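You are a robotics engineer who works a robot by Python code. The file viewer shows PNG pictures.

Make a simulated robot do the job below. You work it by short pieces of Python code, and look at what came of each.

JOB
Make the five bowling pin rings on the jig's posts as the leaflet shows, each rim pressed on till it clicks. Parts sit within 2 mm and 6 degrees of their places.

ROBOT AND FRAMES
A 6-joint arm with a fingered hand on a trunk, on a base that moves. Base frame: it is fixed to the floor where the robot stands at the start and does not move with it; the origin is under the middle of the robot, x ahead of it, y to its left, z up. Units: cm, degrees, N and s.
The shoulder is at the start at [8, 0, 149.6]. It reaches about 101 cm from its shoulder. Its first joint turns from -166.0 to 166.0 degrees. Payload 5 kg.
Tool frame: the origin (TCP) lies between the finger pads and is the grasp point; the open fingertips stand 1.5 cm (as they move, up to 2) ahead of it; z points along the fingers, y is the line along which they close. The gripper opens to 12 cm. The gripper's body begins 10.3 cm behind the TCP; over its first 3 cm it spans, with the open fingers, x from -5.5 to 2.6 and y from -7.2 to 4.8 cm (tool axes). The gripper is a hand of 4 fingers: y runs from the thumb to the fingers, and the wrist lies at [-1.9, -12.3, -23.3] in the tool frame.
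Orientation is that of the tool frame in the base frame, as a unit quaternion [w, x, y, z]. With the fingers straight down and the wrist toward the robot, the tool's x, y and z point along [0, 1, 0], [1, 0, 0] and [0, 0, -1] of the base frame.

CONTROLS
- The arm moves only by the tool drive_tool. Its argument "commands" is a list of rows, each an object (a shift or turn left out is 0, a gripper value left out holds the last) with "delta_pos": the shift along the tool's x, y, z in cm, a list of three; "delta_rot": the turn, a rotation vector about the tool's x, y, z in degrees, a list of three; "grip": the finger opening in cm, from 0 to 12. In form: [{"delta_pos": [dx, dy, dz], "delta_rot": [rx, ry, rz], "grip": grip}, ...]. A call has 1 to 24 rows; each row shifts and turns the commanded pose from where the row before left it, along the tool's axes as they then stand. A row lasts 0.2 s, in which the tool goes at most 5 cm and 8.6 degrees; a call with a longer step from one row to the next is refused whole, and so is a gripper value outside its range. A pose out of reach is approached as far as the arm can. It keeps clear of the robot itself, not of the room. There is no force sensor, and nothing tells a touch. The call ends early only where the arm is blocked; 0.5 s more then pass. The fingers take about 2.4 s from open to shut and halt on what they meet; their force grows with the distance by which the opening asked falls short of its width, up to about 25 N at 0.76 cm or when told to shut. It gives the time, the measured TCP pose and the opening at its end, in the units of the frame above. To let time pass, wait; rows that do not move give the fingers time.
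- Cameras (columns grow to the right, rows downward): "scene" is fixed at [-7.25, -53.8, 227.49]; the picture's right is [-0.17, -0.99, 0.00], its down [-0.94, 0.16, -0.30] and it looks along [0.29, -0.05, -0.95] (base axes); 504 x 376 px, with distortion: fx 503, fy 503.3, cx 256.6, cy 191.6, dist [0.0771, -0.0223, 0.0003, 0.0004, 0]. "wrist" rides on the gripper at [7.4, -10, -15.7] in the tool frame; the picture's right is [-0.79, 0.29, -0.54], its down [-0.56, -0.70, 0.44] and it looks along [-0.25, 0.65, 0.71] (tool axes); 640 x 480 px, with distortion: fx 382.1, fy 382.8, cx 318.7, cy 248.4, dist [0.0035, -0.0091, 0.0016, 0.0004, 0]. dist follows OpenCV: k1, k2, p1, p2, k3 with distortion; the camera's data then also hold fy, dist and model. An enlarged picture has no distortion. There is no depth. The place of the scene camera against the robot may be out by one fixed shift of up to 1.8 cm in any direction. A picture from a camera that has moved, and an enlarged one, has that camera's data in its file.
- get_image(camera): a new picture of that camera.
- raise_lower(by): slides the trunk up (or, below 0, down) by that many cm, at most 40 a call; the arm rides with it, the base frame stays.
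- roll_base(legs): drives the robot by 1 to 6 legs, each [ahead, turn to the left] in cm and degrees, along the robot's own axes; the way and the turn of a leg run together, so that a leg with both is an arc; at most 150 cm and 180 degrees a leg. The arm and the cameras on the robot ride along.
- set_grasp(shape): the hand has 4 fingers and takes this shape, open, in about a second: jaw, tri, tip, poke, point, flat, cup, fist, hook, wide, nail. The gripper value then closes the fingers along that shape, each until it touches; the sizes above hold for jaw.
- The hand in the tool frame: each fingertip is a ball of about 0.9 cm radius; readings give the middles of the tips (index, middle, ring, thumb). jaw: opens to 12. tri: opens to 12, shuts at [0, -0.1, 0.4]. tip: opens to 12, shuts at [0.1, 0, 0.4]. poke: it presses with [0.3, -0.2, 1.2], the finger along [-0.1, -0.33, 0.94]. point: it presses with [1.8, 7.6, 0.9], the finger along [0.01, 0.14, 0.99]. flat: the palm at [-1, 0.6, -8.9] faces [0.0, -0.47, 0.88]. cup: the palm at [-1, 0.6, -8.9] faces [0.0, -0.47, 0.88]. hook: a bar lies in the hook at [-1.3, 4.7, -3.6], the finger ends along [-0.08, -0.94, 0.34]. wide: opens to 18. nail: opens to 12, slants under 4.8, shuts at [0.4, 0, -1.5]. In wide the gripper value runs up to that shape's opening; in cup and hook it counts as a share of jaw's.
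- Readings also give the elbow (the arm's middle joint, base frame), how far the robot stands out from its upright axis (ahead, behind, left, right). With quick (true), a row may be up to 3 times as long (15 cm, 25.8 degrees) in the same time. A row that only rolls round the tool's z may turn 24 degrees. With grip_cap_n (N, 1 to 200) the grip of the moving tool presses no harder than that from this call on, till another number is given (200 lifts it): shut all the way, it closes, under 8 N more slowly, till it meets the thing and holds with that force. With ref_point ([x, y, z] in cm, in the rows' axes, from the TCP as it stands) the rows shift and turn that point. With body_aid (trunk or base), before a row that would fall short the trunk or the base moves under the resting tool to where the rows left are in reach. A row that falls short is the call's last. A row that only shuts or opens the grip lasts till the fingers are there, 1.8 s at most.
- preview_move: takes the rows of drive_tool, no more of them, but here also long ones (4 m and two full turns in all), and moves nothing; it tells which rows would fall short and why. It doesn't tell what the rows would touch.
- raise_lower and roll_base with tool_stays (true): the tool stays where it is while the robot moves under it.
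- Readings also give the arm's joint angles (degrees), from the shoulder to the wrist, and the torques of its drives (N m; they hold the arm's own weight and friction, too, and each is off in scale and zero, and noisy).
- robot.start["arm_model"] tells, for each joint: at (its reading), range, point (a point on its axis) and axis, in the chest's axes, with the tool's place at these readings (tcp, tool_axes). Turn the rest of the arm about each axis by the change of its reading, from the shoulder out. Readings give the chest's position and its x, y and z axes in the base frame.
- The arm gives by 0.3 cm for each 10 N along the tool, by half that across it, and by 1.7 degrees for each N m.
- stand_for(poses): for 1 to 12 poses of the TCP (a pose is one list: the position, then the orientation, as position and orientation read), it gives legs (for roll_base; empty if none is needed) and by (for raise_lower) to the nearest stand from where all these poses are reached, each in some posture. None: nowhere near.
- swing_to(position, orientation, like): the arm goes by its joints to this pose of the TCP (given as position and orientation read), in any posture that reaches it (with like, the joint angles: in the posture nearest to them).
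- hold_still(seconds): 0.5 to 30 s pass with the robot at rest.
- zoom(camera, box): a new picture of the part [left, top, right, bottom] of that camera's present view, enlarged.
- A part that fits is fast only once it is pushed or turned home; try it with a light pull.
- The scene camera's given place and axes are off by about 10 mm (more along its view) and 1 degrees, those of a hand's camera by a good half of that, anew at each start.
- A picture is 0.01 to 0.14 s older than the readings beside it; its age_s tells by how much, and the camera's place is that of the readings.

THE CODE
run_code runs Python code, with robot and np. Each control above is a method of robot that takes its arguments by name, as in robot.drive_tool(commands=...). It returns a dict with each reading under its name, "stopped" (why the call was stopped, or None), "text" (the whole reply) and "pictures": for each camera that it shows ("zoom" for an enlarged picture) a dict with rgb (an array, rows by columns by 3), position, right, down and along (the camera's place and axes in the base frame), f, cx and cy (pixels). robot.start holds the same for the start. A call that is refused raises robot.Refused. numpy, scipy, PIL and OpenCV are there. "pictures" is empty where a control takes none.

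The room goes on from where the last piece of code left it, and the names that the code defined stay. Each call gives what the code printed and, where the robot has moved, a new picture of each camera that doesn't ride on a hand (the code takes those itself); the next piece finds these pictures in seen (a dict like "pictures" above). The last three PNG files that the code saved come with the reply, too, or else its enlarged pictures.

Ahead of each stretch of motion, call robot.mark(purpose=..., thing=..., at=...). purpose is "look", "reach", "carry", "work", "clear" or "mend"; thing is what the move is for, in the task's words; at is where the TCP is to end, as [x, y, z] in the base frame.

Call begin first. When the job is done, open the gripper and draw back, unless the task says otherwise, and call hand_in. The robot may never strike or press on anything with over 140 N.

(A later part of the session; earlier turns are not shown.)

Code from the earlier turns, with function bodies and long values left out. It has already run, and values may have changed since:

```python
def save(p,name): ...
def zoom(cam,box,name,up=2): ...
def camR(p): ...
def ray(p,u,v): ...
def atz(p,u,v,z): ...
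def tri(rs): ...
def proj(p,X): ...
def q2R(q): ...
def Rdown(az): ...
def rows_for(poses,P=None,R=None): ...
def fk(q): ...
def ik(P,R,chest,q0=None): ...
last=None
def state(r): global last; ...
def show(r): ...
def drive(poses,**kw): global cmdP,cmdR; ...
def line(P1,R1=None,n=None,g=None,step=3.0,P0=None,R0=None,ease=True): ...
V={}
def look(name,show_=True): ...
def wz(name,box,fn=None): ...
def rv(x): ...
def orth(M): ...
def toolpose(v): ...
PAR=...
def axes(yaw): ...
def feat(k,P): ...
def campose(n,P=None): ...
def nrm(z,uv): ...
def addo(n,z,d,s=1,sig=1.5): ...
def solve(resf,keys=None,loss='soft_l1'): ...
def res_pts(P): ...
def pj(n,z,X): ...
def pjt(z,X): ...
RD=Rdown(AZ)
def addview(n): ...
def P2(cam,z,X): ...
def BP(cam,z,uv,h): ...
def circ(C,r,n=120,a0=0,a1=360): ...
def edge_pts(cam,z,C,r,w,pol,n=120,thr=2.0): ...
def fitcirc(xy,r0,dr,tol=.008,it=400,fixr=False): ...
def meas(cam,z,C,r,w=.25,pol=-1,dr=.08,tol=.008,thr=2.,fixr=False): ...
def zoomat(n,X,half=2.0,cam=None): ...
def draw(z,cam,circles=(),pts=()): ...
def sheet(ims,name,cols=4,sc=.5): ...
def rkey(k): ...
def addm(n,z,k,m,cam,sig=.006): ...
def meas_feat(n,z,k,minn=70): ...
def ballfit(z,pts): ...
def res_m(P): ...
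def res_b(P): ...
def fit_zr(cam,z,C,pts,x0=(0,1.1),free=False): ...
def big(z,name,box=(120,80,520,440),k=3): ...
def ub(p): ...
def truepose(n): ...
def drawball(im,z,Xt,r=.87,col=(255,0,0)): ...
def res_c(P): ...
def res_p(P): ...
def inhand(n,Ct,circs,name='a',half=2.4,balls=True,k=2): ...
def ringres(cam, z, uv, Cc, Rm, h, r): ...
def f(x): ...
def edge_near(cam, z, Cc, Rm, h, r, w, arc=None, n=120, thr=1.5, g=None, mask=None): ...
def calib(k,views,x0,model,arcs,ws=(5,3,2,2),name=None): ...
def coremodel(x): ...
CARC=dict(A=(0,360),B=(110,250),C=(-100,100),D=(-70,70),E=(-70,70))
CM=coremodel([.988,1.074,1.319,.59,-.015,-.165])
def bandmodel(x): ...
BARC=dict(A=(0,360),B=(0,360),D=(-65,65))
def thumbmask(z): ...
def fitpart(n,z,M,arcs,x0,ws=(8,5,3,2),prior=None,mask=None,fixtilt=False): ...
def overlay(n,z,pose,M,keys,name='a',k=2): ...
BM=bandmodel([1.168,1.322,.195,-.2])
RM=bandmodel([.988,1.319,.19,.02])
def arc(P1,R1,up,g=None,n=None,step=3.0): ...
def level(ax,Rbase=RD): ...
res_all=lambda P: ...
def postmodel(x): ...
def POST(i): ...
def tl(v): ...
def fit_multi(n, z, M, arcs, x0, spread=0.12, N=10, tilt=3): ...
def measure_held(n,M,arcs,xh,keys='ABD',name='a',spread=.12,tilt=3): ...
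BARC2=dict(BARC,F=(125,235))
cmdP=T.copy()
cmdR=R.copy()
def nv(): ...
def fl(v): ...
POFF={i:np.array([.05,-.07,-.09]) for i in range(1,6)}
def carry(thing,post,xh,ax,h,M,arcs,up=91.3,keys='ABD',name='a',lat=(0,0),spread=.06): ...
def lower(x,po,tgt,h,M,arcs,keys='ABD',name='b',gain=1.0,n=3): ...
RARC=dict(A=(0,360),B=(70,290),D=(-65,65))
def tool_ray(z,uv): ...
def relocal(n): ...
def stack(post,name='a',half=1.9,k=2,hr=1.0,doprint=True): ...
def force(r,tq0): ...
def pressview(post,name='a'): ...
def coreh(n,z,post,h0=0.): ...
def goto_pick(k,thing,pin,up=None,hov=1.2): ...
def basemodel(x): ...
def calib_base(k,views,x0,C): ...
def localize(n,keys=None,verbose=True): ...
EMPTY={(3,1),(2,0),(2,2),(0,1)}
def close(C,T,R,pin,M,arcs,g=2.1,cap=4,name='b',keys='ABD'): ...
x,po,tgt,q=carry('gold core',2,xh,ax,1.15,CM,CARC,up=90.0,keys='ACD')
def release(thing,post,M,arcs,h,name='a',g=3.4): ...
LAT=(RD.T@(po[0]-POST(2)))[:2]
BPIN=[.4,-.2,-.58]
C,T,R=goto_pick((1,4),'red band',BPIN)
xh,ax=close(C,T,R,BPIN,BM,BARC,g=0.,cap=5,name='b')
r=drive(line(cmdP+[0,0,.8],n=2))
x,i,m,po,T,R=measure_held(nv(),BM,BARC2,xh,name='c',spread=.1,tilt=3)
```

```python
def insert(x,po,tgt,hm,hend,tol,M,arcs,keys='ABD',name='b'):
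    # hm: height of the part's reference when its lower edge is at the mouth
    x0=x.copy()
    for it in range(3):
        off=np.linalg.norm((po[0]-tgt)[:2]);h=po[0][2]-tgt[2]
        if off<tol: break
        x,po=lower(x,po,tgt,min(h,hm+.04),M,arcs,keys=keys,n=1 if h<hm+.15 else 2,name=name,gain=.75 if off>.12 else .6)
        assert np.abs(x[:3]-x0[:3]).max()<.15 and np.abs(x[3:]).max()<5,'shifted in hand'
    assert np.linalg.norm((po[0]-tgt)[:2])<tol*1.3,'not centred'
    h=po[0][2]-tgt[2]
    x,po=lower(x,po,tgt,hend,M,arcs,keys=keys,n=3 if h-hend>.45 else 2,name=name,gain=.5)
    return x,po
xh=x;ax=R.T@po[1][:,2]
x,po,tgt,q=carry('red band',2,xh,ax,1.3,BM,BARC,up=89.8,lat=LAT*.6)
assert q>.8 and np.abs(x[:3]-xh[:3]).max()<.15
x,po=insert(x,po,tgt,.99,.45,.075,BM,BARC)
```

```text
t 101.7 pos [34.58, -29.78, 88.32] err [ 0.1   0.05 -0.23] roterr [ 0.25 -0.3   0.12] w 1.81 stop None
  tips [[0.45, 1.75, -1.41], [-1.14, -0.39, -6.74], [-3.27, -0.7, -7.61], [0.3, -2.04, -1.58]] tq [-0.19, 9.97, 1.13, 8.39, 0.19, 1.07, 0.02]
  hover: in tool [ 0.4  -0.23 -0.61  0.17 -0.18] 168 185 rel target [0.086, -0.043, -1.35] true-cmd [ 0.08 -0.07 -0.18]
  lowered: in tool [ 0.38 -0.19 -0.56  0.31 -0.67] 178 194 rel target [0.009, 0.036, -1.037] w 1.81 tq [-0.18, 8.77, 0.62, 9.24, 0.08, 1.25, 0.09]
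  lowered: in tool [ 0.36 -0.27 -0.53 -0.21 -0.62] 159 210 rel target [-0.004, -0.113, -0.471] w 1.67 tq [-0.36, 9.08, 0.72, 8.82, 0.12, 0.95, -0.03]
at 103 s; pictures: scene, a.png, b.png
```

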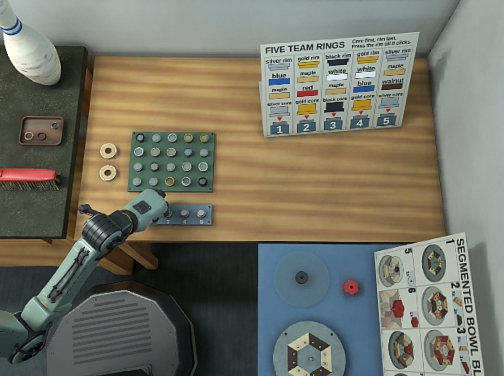

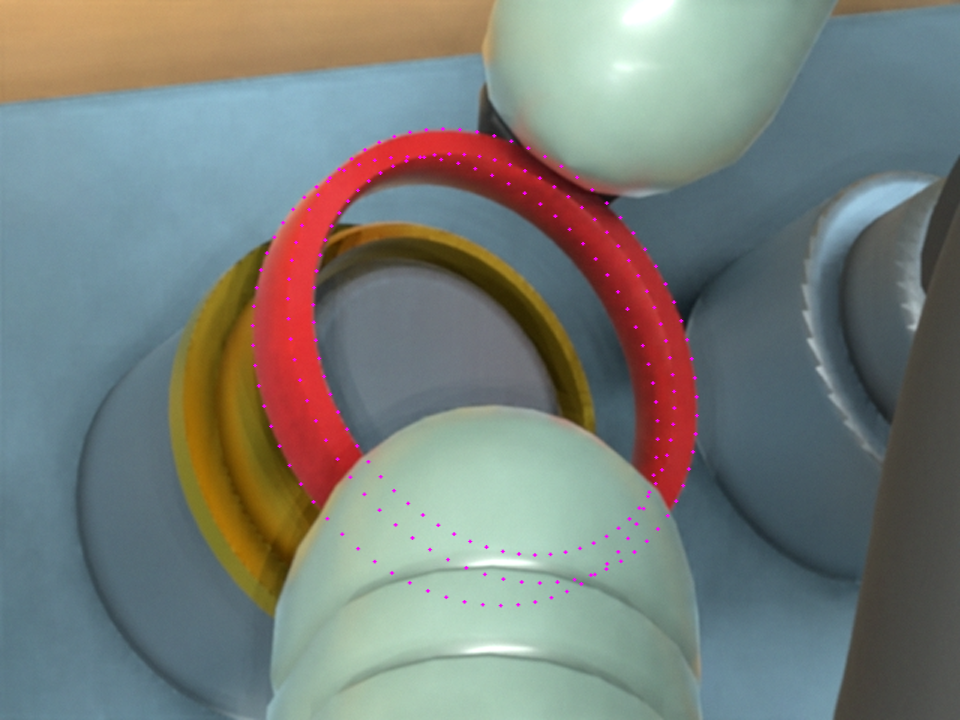

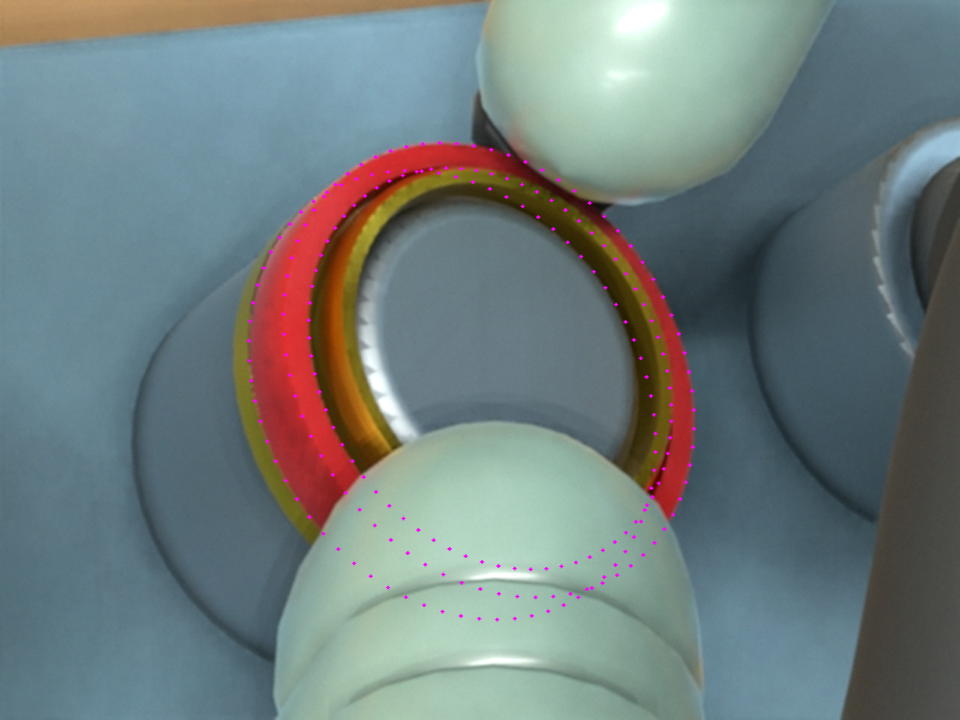

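```python
B1ARC=dict(A=(-100,100),B=(0,360),D=(-65,65))
po=release('red band',2,BM,B1ARC,.4)
def getband(k,thing,post,lat):
    C,T,R=goto_pick(k,thing,BPIN);EMPTY.add(k)
    xh,ax=close(C,T,R,BPIN,BM,BARC,g=0.,cap=5,name='b')
    assert abs(xh[2]+.58)<.1 and np.abs(xh[3:]).max()<3 and 1.5<last['width']<2.1,'grasp doubtful'
    x,po,tgt,q=carry(thing,post,xh,ax,1.25,BM,BARC,up=89.8,lat=lat,name='c')
    assert q>.75 and np.abs(x[:3]-xh[:3]).max()<.17,'check hold'
    return x,po,tgt
x,po,tgt=getband((1,1),'maple band',2,LAT*.6)
```

```text
released red band w 3.46 tilt [ 0.21 -0.32] 160 172 rel post [0.01, -0.082, -0.373] want h 0.4
v71 4 marks 8 feet rms 0.21 true-cmd [ 0.09  0.04 -0.1 ] rot [-0.16  0.04  0.22] true-read [-0.04  0.1  -0.01]
  hover: peg in tool [ 0.34 -0.16  0.64] 0
v72 4 marks 8 feet rms 0.2 true-cmd [ 0.13  0.06 -0.08] rot [-0.18  0.07  0.24] true-read [-0.05  0.05  0.03]
  down: peg in tool [ 0.35 -0.21 -0.56] tq [-0.58, 18.54, 0.62, 9.19, -0.34, 1.16, 0.12]
t 109.3 pos [53.1, -33.07, 86.84] err [ 0.16 -0.02 -0.12] roterr [-0.25  0.03  0.12] w 1.76 stop None
  tips [[0.41, 1.64, -1.39], [-1.23, -0.53, -6.11], [-3.29, -0.81, -7.09], [0.28, -2.03, -1.67]] tq [-1.33, 18.45, 0.4, 10.16, -0.21, 1.11, 0.12]
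  closed: part in tool [ 0.49 -0.23 -0.56 -0.21 -0.5 ] 198 214 part-peg [0.113, -0.022, 0.006]
t 111.5 pos [34.42, -30.02, 88.34] err [ 0.02 -0.04 -0.16] roterr [0.01 0.03 0.12] w 1.72 stop None
  tips [[0.41, 1.64, -1.39], [-1.06, -0.42, -6.67], [-3.29, -0.62, -7.62], [0.28, -2.03, -1.67]] tq [-0.66, 9.78, 1.42, 8.41, 0.06, 1.12, 0.01]
  hover: in tool [ 0.5  -0.22 -0.51 -0.49  0.1 ] 184 207 rel target [-0.017, 0.061, -1.272] true-cmd [ 0.08 -0.14 -0.11]
at 112 s; pictures: scene, a.png, b.png, c.png
```

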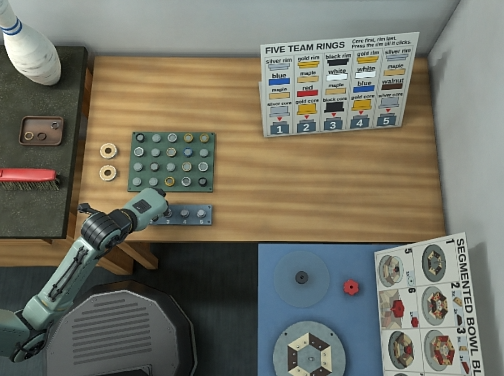

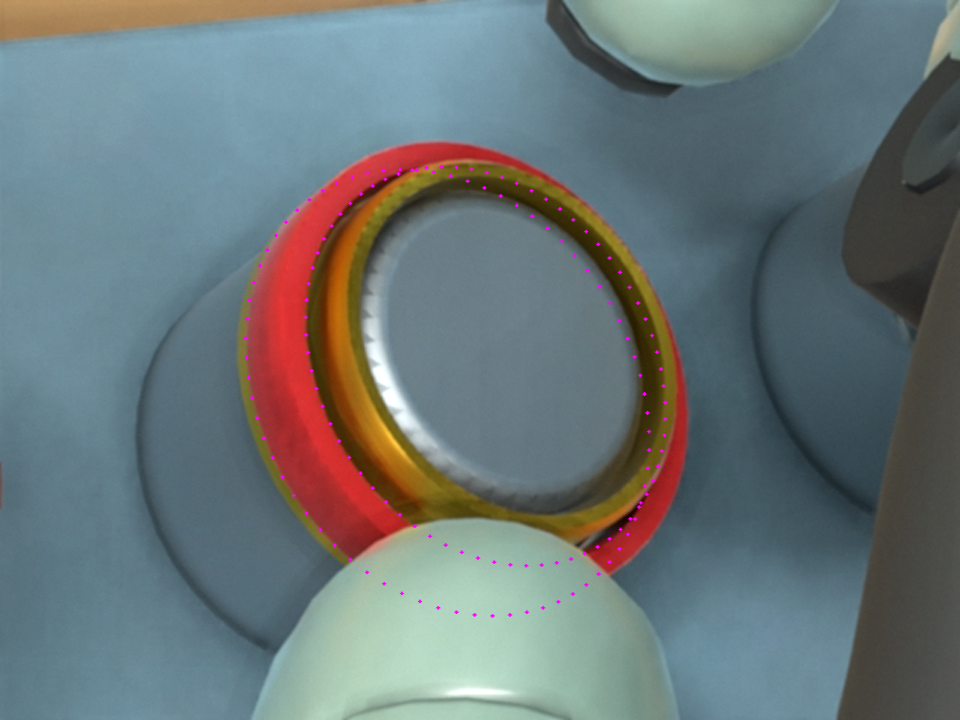

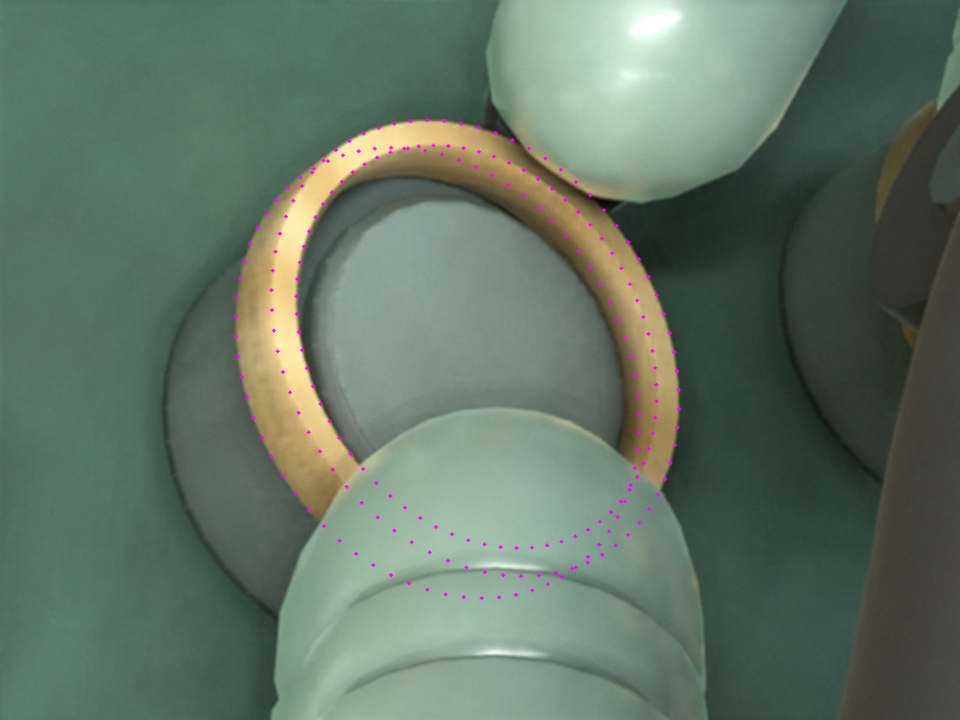

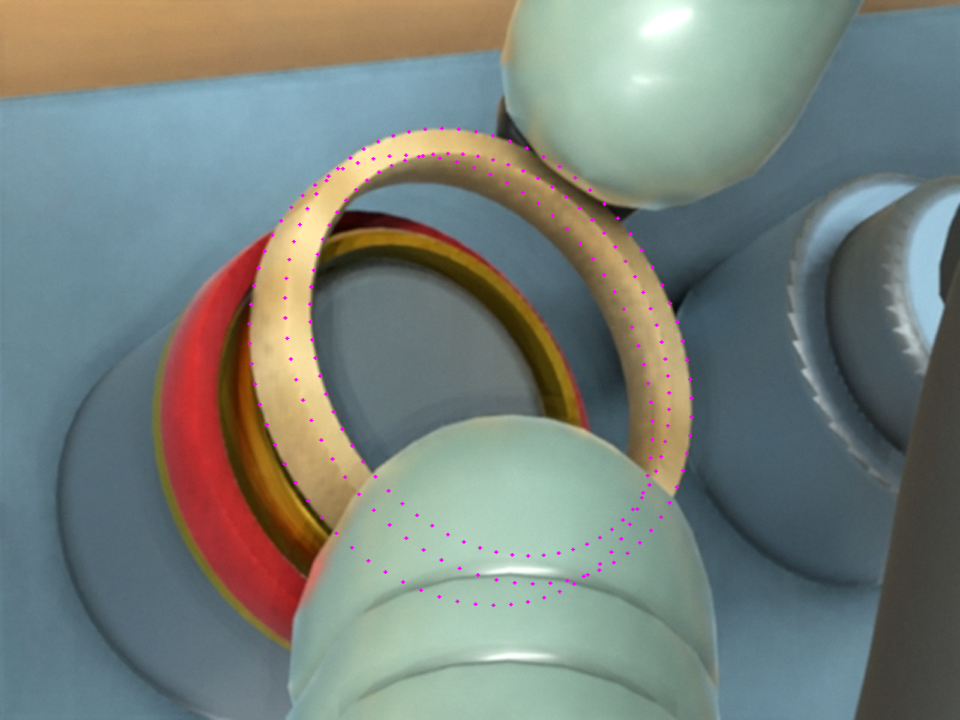

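```python
x,po=insert(x,po,tgt,.99,.8,.075,BM,BARC,name='c')
assert po[0][2]-tgt[2]<.92
po=release('maple band',2,BM,BARC,.8);LATB=(RD.T@(po[0]-POST(2)))[:2]
RPIN=[.4,-.22,-.63]
C,T,R=goto_pick((0,3),'gold rim',RPIN);EMPTY.add((0,3))
xh,ax=close(C,T,R,RPIN,RM,RARC,g=0.,cap=5,name='b',keys='AD')
robot.mark(purpose='carry',thing='gold rim',at=fl(POST(2)+[0,0,.4]))
r=drive(line(cmdP+[0,0,.8],n=2));show(r)
x,i,m,po,T,R=measure_held(nv(),RM,RARC,xh,name='c',keys='AD',spread=.1,tilt=3);print(x,i,m,tl(po[0]-C))
```

```text
lowered: in tool [ 0.5  -0.23 -0.52 -0.37  0.09] 188 212 rel target [-0.001, -0.01, -0.807] w 1.72 tq [-0.75, 9.89, 0.62, 9.19, 0.15, 1.22, 0.0]
released maple band w 3.34 tilt [ 0.09 -0.08] 217 227 rel post [0.039, -0.063, -0.794] want h 0.8
v77 3 marks 4 feet rms 0.18 true-cmd [ 0.14  0.15 -0.08] rot [-0.1   0.06  0.1 ] true-read [-0.02  0.03  0.13]
  hover: peg in tool [ 0.23 -0.13  0.61] 0
v78 3 marks 4 feet rms 0.21 true-cmd [ 0.14  0.17 -0.08] rot [-0.16  0.13  0.1 ] true-read [ 0.14  0.   -0.15]
  down: peg in tool [ 0.39 -0.2  -0.64] tq [-0.25, 23.68, 1.01, 9.94, -0.26, 1.27, 0.16]
t 118.8 pos [55.88, -43.24, 86.98] err [-0.    0.15  0.1 ] roterr [-0.25  0.03  0.12] w 1.76 stop None
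  tips [[0.45, 1.7, -1.39], [-1.13, -0.39, -6.18], [-3.26, -0.73, -7.17], [0.29, -2.17, -1.65]] tq [0.24, 23.29, 0.57, 9.42, -0.11, 1.04, 0.05]
  closed: part in tool [ 0.41 -0.27 -0.59  0.14  0.09] 155 176 part-peg [0.016, -0.069, -0.006]
t 119.6 pos [55.97, -43.16, 87.59] err [ 0.09  0.23 -0.09] roterr [-0.25  0.03  0.12] w 1.73 stop None
  tips [[0.45, 1.7, -1.39], [-1.04, -0.24, -6.71], [-3.33, -0.6, -7.56], [0.29, -2.17, -1.65]] tq [0.03, 24.44, 0.07, 9.58, -0.23, 1.1, 0.09]
[ 0.43 -0.3  -0.61  0.63 -1.1 ] 163 175 [0.029, -0.087, -0.749]
at 120 s; pictures: scene, a.png, b.png, c.png
```

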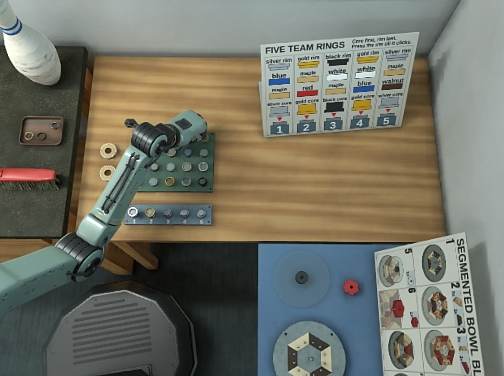

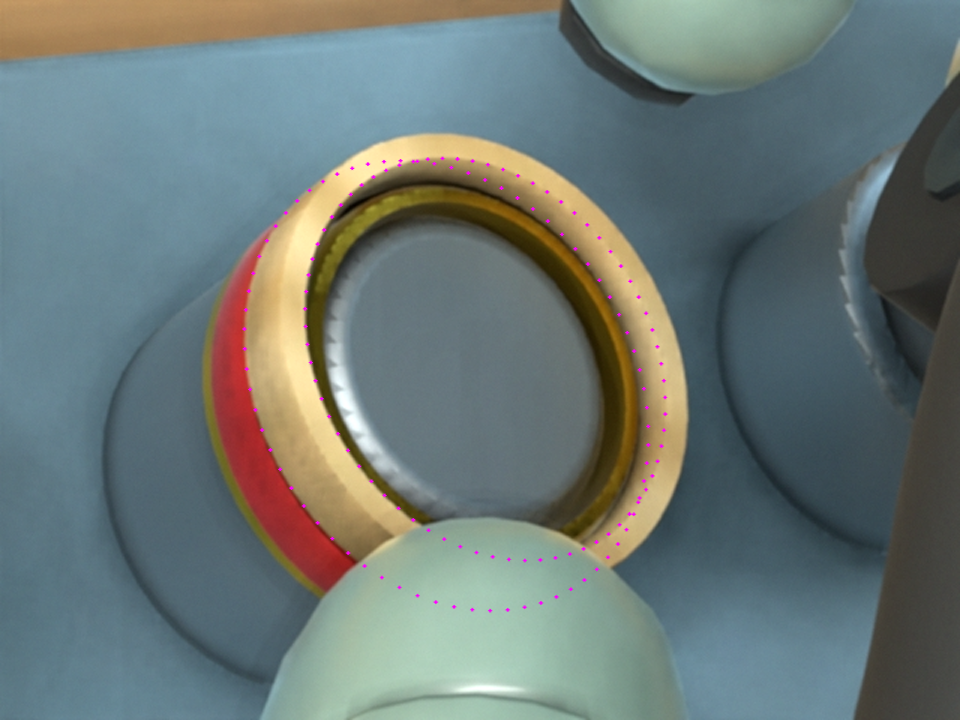

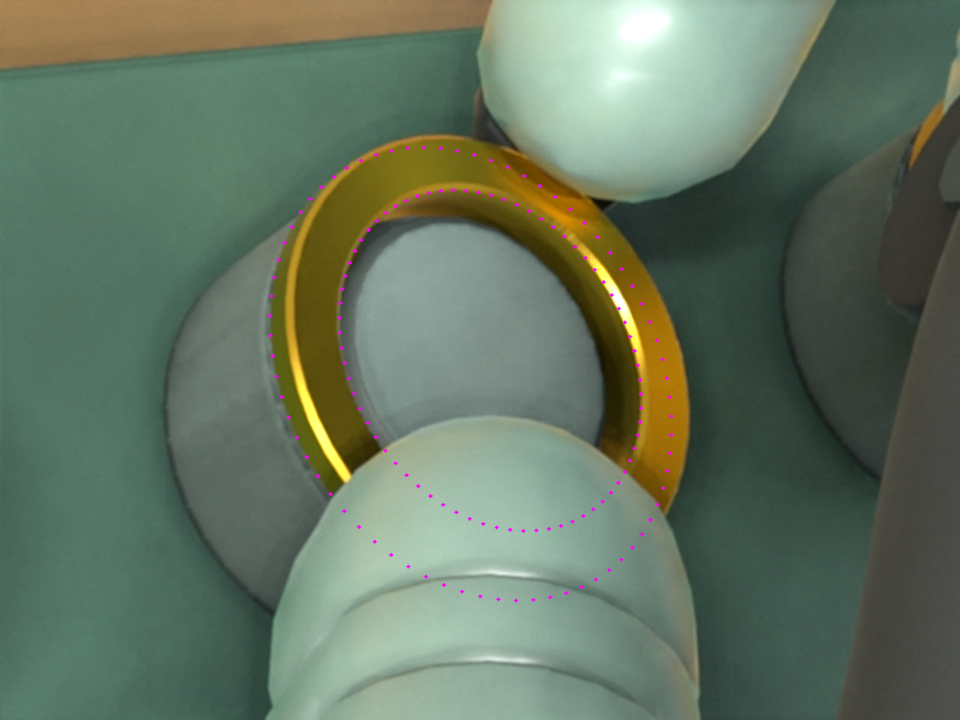

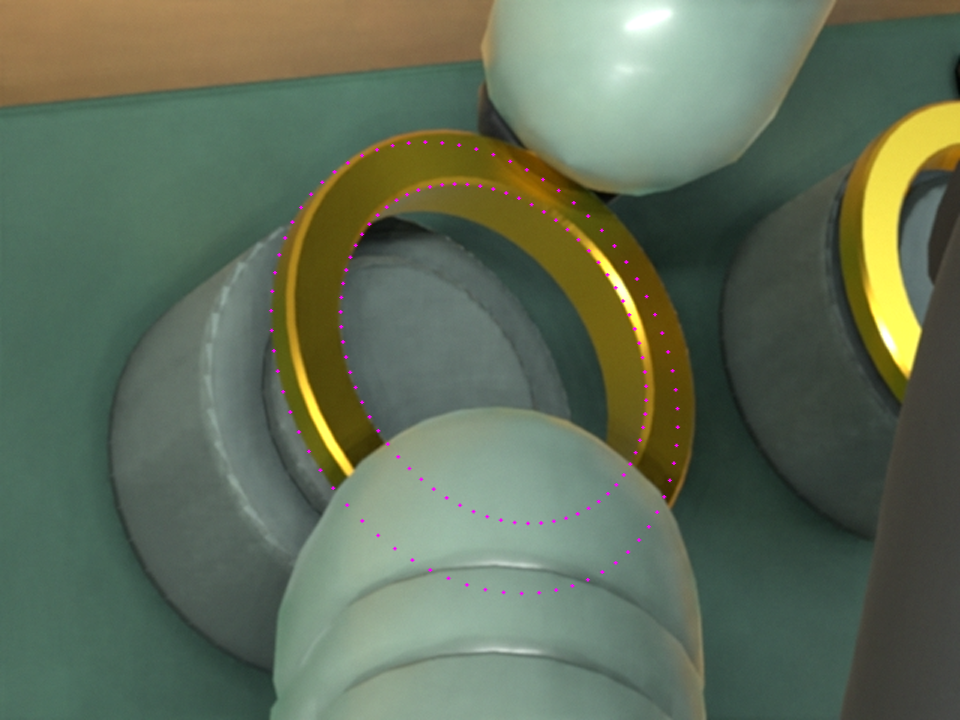

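```python
xh=x;ax=R.T@po[1][:,2]
x,po,tgt,q=carry('gold rim',2,xh,ax,1.48,RM,RARC,up=90.0,lat=LATB*.6,keys='AD')
assert q>.75 and np.abs(x[:3]-xh[:3]).max()<.17
x,po=insert(x,po,tgt,1.21,1.1,.07,RM,RARC,keys='AD')
```

```text
t 122.1 pos [34.58, -29.77, 88.6] err [ 0.11  0.14 -0.04] roterr [ 0.15 -0.33  0.23] w 1.73 stop None
  tips [[0.45, 1.7, -1.39], [-1.04, -0.24, -6.71], [-3.33, -0.6, -7.56], [0.29, -2.17, -1.65]] tq [-0.52, 9.3, 1.6, 8.73, 0.12, 1.27, 0.04]
  hover: in tool [ 0.41 -0.28 -0.58 -0.1  -0.97] 169 174 rel target [0.071, -0.126, -1.528] true-cmd [ 0.03  0.05 -0.05]
  lowered: in tool [ 0.41 -0.28 -0.58 -0.16 -0.95] 164 172 rel target [-0.016, 0.017, -1.26] w 1.73 tq [0.04, 10.59, 0.38, 9.1, 0.16, 1.19, -0.03]
  lowered: in tool [ 0.4  -0.25 -0.56  0.06 -0.13] 169 176 rel target [0.032, 0.02, -1.074] w 1.73 tq [-0.2, 8.61, 0.22, 9.72, 0.15, 0.99, 0.11]
at 124 s; pictures: scene, a.png, b.png
```

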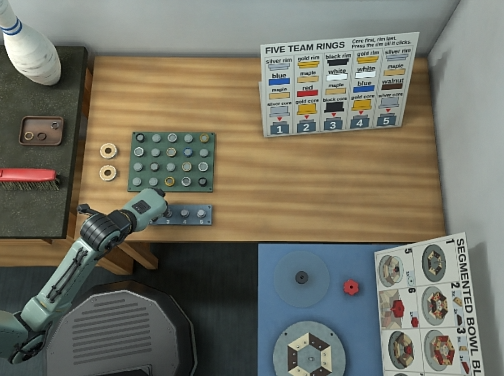

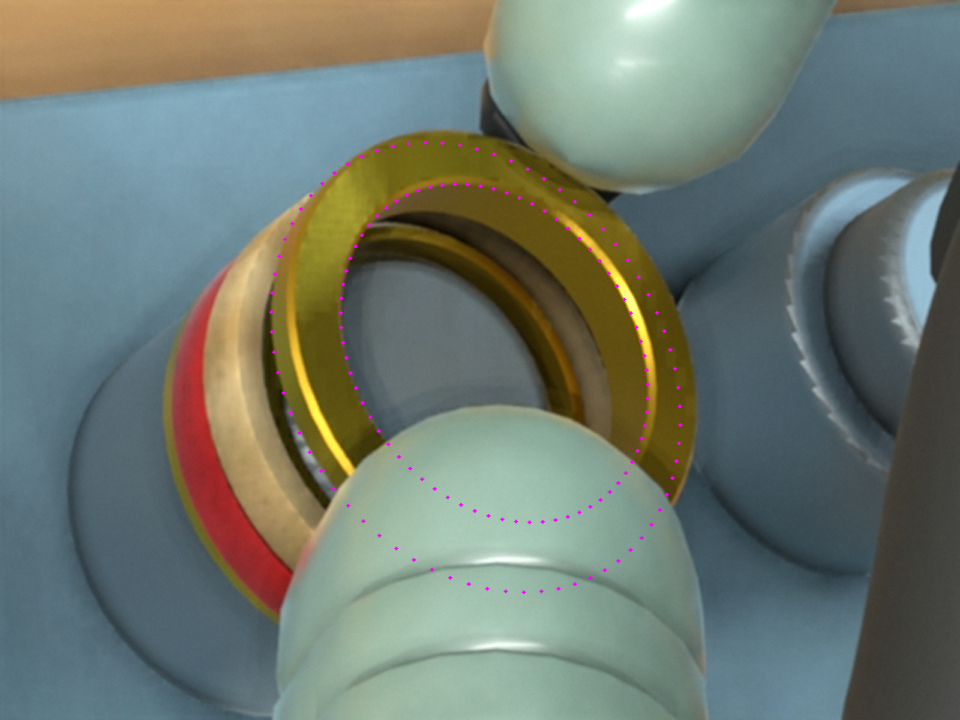

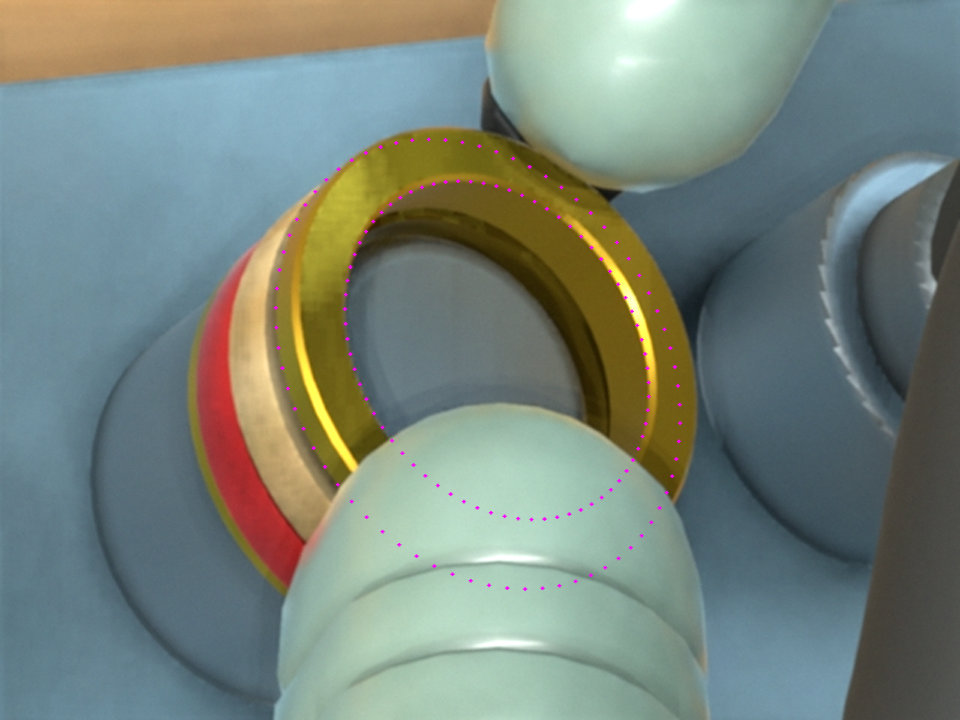

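```python
tq0=np.array([0,9.6,0.5,9.3,.15,1.2,0.03]);Z0=cmdP[2]
robot.mark(purpose='work',thing='gold rim',at=fl(cmdP-[0,0,.15]))
r=drive([(cmdP+[0,0,-d],cmdR,None) for d in(.25,.5,.55)]);show(r);print('F',force(r,tq0))
po,T,R=stack(2,hr=1.02,k=1.5)
```

```text
t 124.4 pos [34.54, -30.03, 87.97] err [ 0.05 -0.03  0.32] roterr [-0.1  -0.3   0.23] w 1.81 stop None
  tips [[0.45, 1.7, -1.39], [-1.04, -0.24, -6.71], [-3.33, -0.6, -7.56], [0.29, -2.17, -1.65]] tq [0.32, 6.35, 0.67, 4.92, 0.0, 0.54, -0.14]
F [-2.03  1.97 10.79]
v84 rim in tool [ 0.44 -0.29 -0.68 -0.42  0.48] 167 176 rel post [0.022, -0.062, -1.031]
at 124 s; pictures: scene, a.png
```

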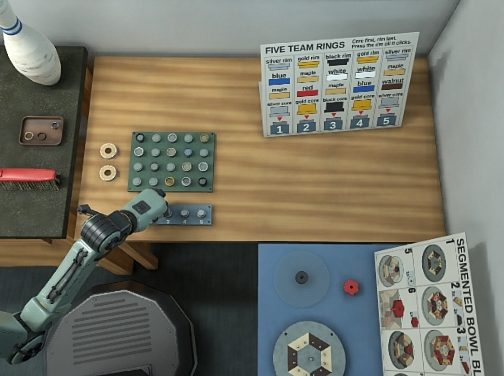

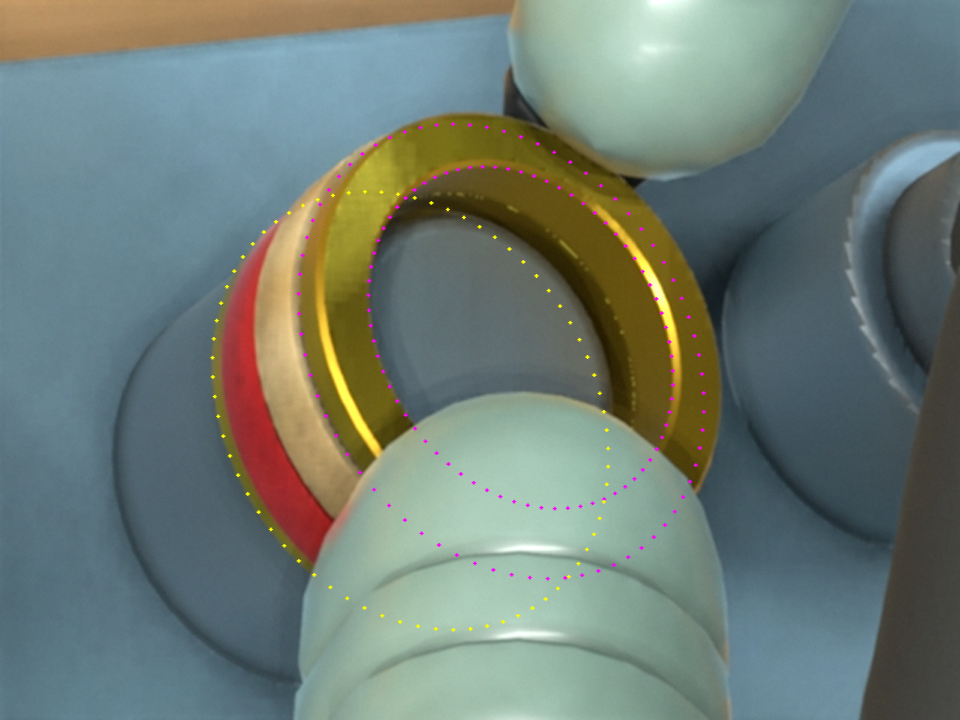

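```python
r=drive([(np.r_[cmdP[:2],Z0-.15],cmdR,None),(np.r_[cmdP[:2],Z0+.15],cmdR,None),(np.r_[cmdP[:2],Z0+.27],cmdR,None)]);show(r)
po,T,R=stack(2,hr=1.3,k=1.5)
n=list(V)[-1];print('core lift',coreh(n,V[n]['zh'],2))
```

```text
t 125.2 pos [34.55, -29.96, 88.22] err [ 0.06  0.04 -0.25] roterr [ 0.19 -0.44  0.38] w 1.68 stop None
  tips [[0.4, 1.67, -1.4], [-1.04, -0.24, -6.71], [-3.33, -0.6, -7.56], [0.29, -2.17, -1.65]] tq [-0.42, 10.32, 0.32, 8.35, -0.01, 0.98, 0.11]
v85 rim in tool [ 0.45 -0.33 -0.59 -1.43 -0.34] 162 176 rel post [0.03, -0.081, -1.285]
core lift (np.float64(0.06844378240529919), 53, 66)
at 125 s; pictures: scene, a.png
```

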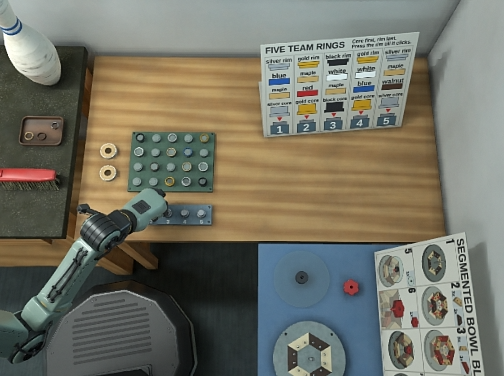

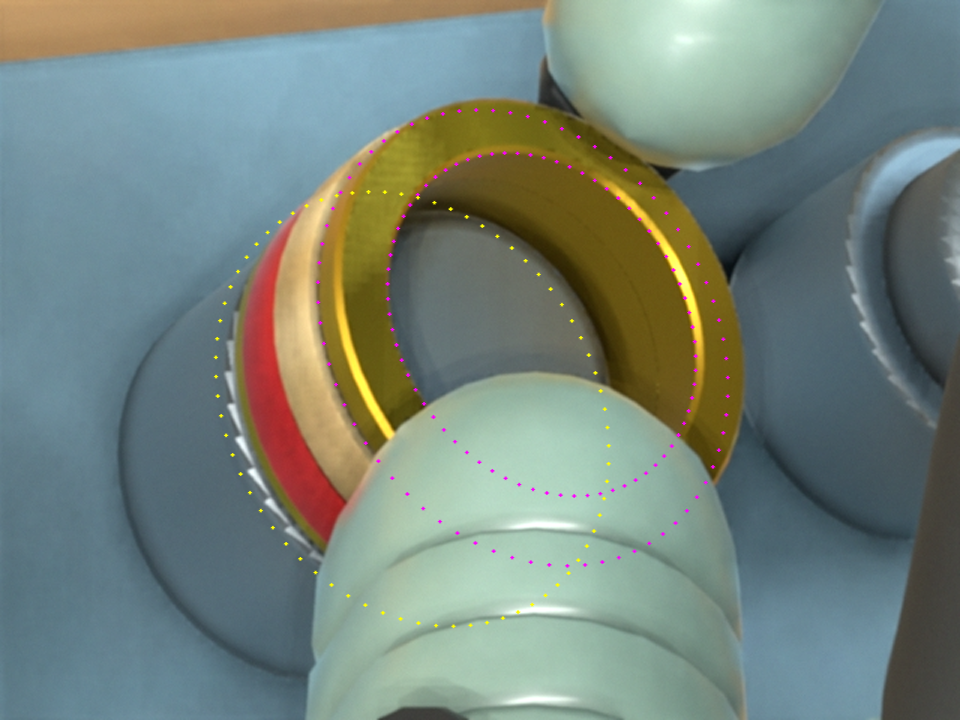

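```python
def finish(post,Z0):
    r=drive([(np.r_[cmdP[:2],Z0+.05],cmdR,None),(np.r_[cmdP[:2],Z0-.08],cmdR,None)])
    robot.mark(purpose='clear',thing='ring %d'%post,at=fl(cmdP+[0,0,2]))
    r=drive([(cmdP,cmdR,3.4)]);print('w',r['width'])
    po,T,R=stack(post,hr=1.0,k=1.5);assert abs(po[0][2]-POST(post)[2]-1.0)<.08
finish(2,Z0)
CPIN=[.42,-.28,-.3]
def getcore(k,thing,post):
    C,T,R=goto_pick(k,thing,CPIN,up=90.2);EMPTY.add(k)
    xh,ax=close(C,T,R,CPIN,CM,CARC,g=0.,cap=5,keys='ACD',name='b')
    assert abs(xh[2]+.3)<.12 and np.abs(xh[3:]).max()<3 and 1.0<last['width']<1.6,'grasp doubtful'
    return xh,ax
xh,ax=getcore((3,4),'black core',3)
```

```text
w 3.48
v86 rim in tool [ 0.39 -0.34 -0.58 -0.04 -0.1 ] 195 203 rel post [0.033, -0.009, -1.012]
v87 9 marks 11 feet rms 0.18 true-cmd [ 0.13  0.04 -0.13] rot [-0.14  0.02  0.11] true-read [0.13 0.04 0.01]
  hover: peg in tool [ 0.33 -0.26  0.89] 0
v88 6 marks 11 feet rms 0.13 true-cmd [ 0.09  0.04 -0.14] rot [-0.21  0.    0.14] true-read [ 0.09 -0.01  0.11]
  down: peg in tool [ 0.45 -0.26 -0.31] tq [-0.39, 20.03, 0.81, 9.36, 0.22, 1.2, -0.02]
t 132.1 pos [41.52, -45.82, 87.03] err [-0.01  0.03 -0.23] roterr [-0.32 -0.12  0.01] w 1.36 stop None
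  tips [[0.49, 1.48, -1.5], [-1.08, -0.54, -6.18], [-3.28, -0.86, -7.08], [0.33, -2.0, -1.61]] tq [-0.55, 19.47, 0.46, 9.6, 0.24, 1.19, -0.02]
  closed: part in tool [ 0.5  -0.31 -0.28  0.13  0.06] 138 155 part-peg [0.034, -0.04, 0.016]
at 132 s; pictures: scene, a.png, b.png
```

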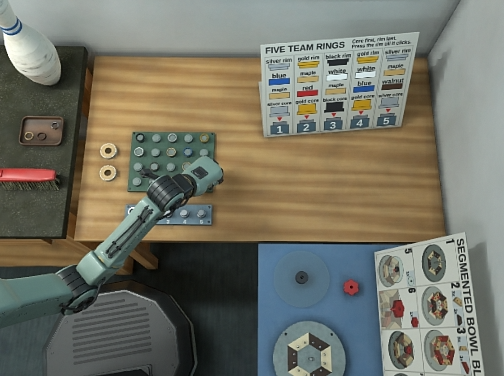

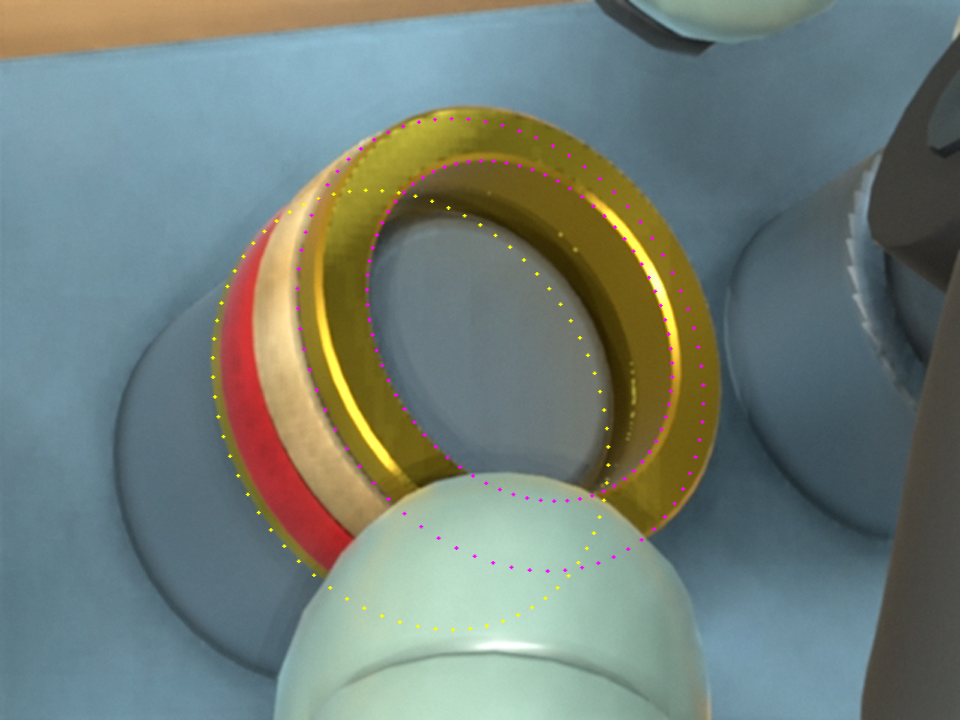

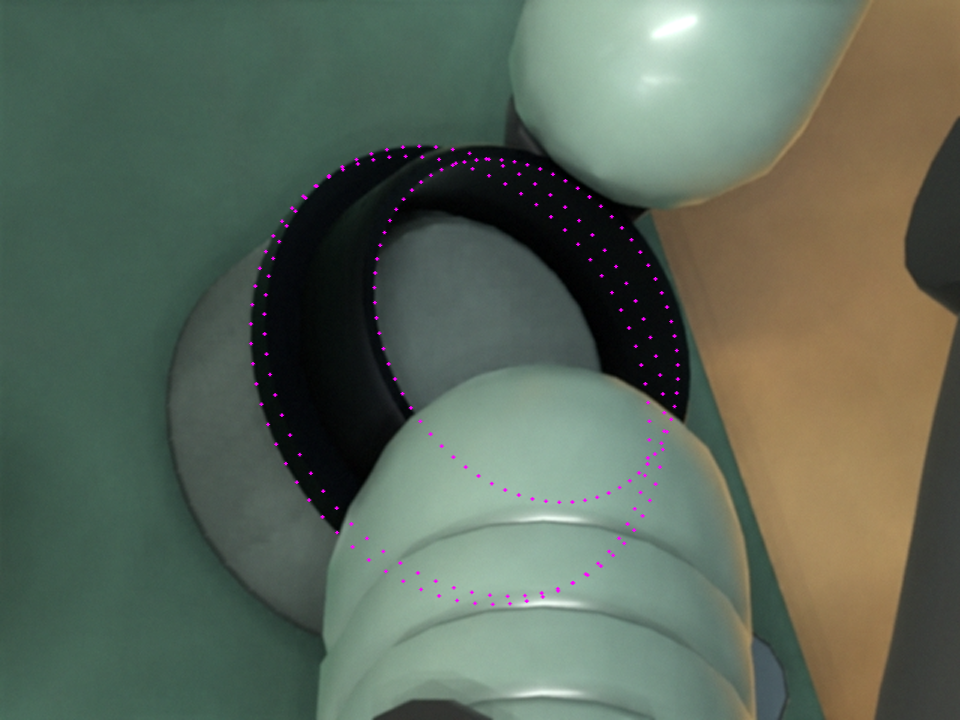

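```python
KARC=dict(A=(-70,70),B=(100,260),D=(-85,85),F=(125,235))
C=feat((3,4),PAR)
robot.mark(purpose='carry',thing='black core',at=fl(POST(3)))
r=drive(line(cmdP+[0,0,.8],n=2))
x,i,m,po,T,R=measure_held(nv(),CM,KARC,xh,keys='ACDF',name='b',spread=.08,tilt=3);print(x,i,m,tl(po[0]-C),r['width'])
assert i/m>.8 and po[0][2]-C[2]>.5 and np.abs(x[3:]).max()<9
xh=x;ax=R.T@po[1][:,2];POFF[3]=POFF[2].copy()
x,po,tgt,q=carry('black core',3,xh,ax,1.15,CM,KARC,up=90.0,keys='ACDF')
```

```text
[ 0.5  -0.31 -0.26  1.74 -0.34] 124 138 [0.019, -0.005, -0.722] 1.33
t 134.7 pos [33.73, -34.74, 88.59] err [ 0.08  0.09 -0.04] roterr [ 0.16 -0.28  0.12] w 1.32 stop None
  tips [[0.43, 1.58, -1.4], [-1.08, -0.35, -6.7], [-3.39, -0.49, -7.53], [0.33, -2.0, -1.61]] tq [0.12, 12.19, 0.01, 9.07, 0.31, 1.14, 0.09]
  hover: in tool [ 0.51 -0.33 -0.28  0.26 -0.68] 126 142 rel target [0.086, -0.042, -1.251] true-cmd [ 0.09  0.04 -0.01]
at 135 s; pictures: scene, b.png, a.png
```

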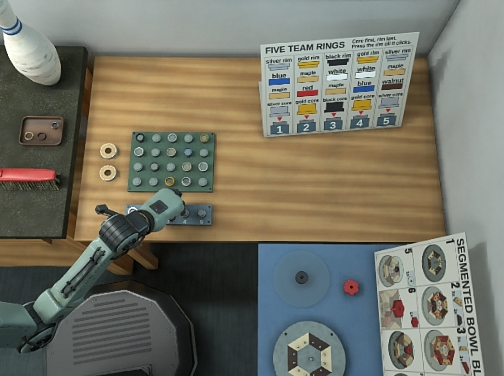

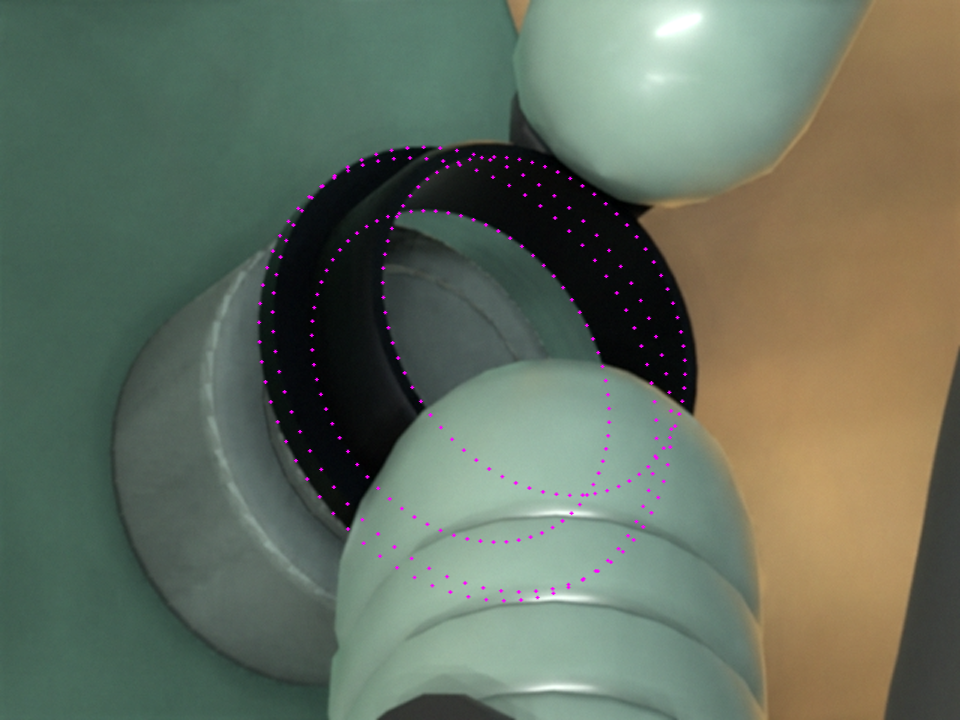

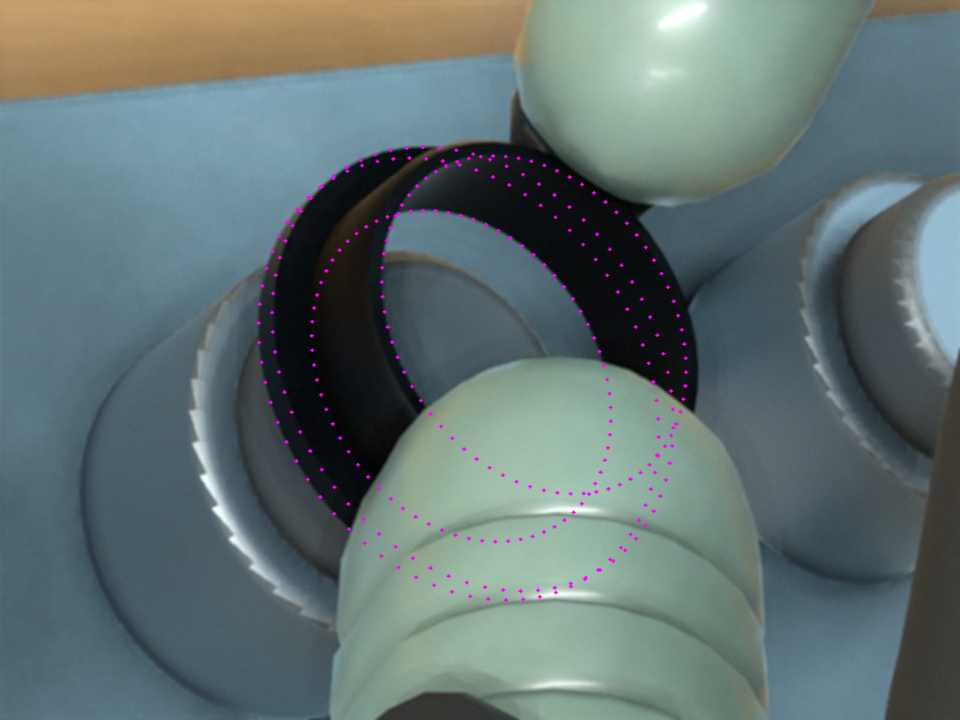

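```python
KARC1=dict(A=(-70,70),B=(100,260),D=(-85,85))
x,po=insert(x,po,tgt,.84,.24,.055,CM,KARC1,keys='ACD')
```

```text
lowered: in tool [ 0.52 -0.37 -0.33  0.96 -1.03] 98 111 rel target [0.04, -0.026, -0.925] w 1.32 tq [-0.15, 10.98, 1.78, 9.32, 0.28, 1.34, 0.0]
  lowered: in tool [ 0.5  -0.36 -0.31 -1.82  0.18] 99 114 rel target [-0.016, 0.024, -0.211] w 1.35 tq [0.41, 10.33, 0.4, 8.63, 0.3, 0.86, 0.0]
at 136 s; pictures: scene, b.png
```

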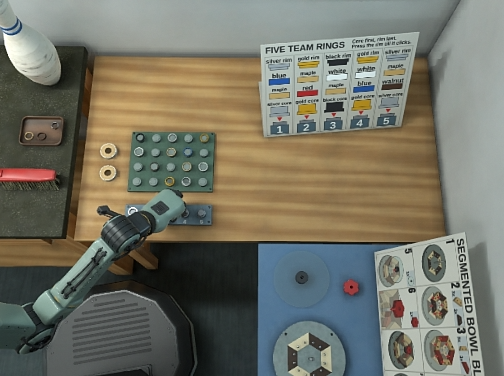

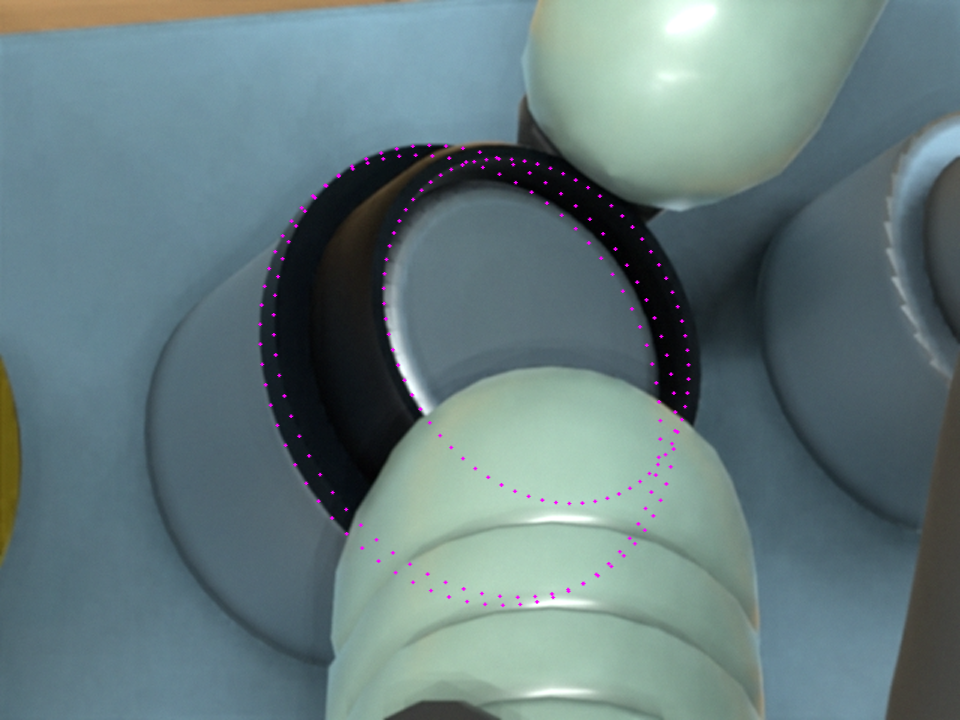

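```python
po=release('black core',3,CM,KARC1,.2);LAT=np.clip((RD.T@(po[0]-POST(3)))[:2],-.035,.035)
BPIN=[.43,-.22,-.58];OFF=np.array([.11,.03,-.09])
x,po,tgt=getband((1,2),'maple band',3,LAT*.6)
x,po=insert(x,po,tgt,.99,.45,.075,BM,BARC,name='c')
```

```text
released black core w 3.39 tilt [-0.03  0.07] 121 133 rel post [-0.02, 0.03, -0.151] want h 0.2
v95 6 marks 7 feet rms 0.16 true-cmd [ 0.13  0.04 -0.12] rot [-0.08 -0.18 -0.07] true-read [-0.06 -0.   -0.03]
  hover: peg in tool [ 0.41 -0.23  0.59] 0
v96 7 marks 8 feet rms 0.18 true-cmd [ 0.12  0.09 -0.08] rot [-0.1  -0.14 -0.07] true-read [ 0.06 -0.08  0.08]
  down: peg in tool [ 0.4  -0.17 -0.54] tq [-0.25, 21.06, 0.23, 9.94, -0.03, 1.2, -0.03]
t 142.5 pos [52.18, -37.72, 86.98] err [0.07 0.16 0.  ] roterr [-0.1  -0.4  -0.13] w 1.72 stop None
  tips [[0.53, 1.65, -1.43], [-1.1, -0.35, -6.19], [-3.29, -0.77, -6.96], [0.39, -2.11, -1.61]] tq [-1.36, 20.31, 0.96, 9.64, -0.04, 1.25, 0.15]
  closed: part in tool [ 0.55 -0.23 -0.49  0.85  0.19] 192 205 part-peg [0.102, -0.014, -0.001]
t 144.6 pos [33.53, -34.99, 88.49] err [-0.01 -0.13  0.03] roterr [-0.3  -0.25 -0.13] w 1.71 stop None
  tips [[0.53, 1.65, -1.43], [-1.1, -0.26, -6.75], [-3.38, -0.59, -7.61], [0.39, -2.11, -1.61]] tq [0.35, 11.47, 0.45, 9.75, 0.05, 1.22, -0.02]
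  hover: in tool [ 0.54 -0.22 -0.49 -0.09 -0.29] 178 201 rel target [-0.063, 0.149, -1.385] true-cmd [ 0.13 -0.15  0.08]
  lowered: in tool [ 0.55 -0.26 -0.53 -0.07  0.01] 184 205 rel target [-0.05, -0.075, -0.927] w 1.71 tq [0.41, 11.77, 0.96, 8.88, 0.26, 1.17, -0.02]
  lowered: in tool [ 0.55 -0.25 -0.52 -0.08 -0.09] 190 207 rel target [-0.057, -0.038, -0.933] w 1.71 tq [-0.15, 11.65, 1.53, 9.33, 0.11, 1.19, 0.07]
  lowered: in tool [ 0.56 -0.33 -0.52 -2.79 -0.24] 183 213 rel target [0.091, -0.043, -0.536] w 1.67 tq [0.25, 10.54, 1.27, 9.41, 0.16, 1.13, -0.02]
at 147 s; pictures: scene, a.png, b.png, c.png
```

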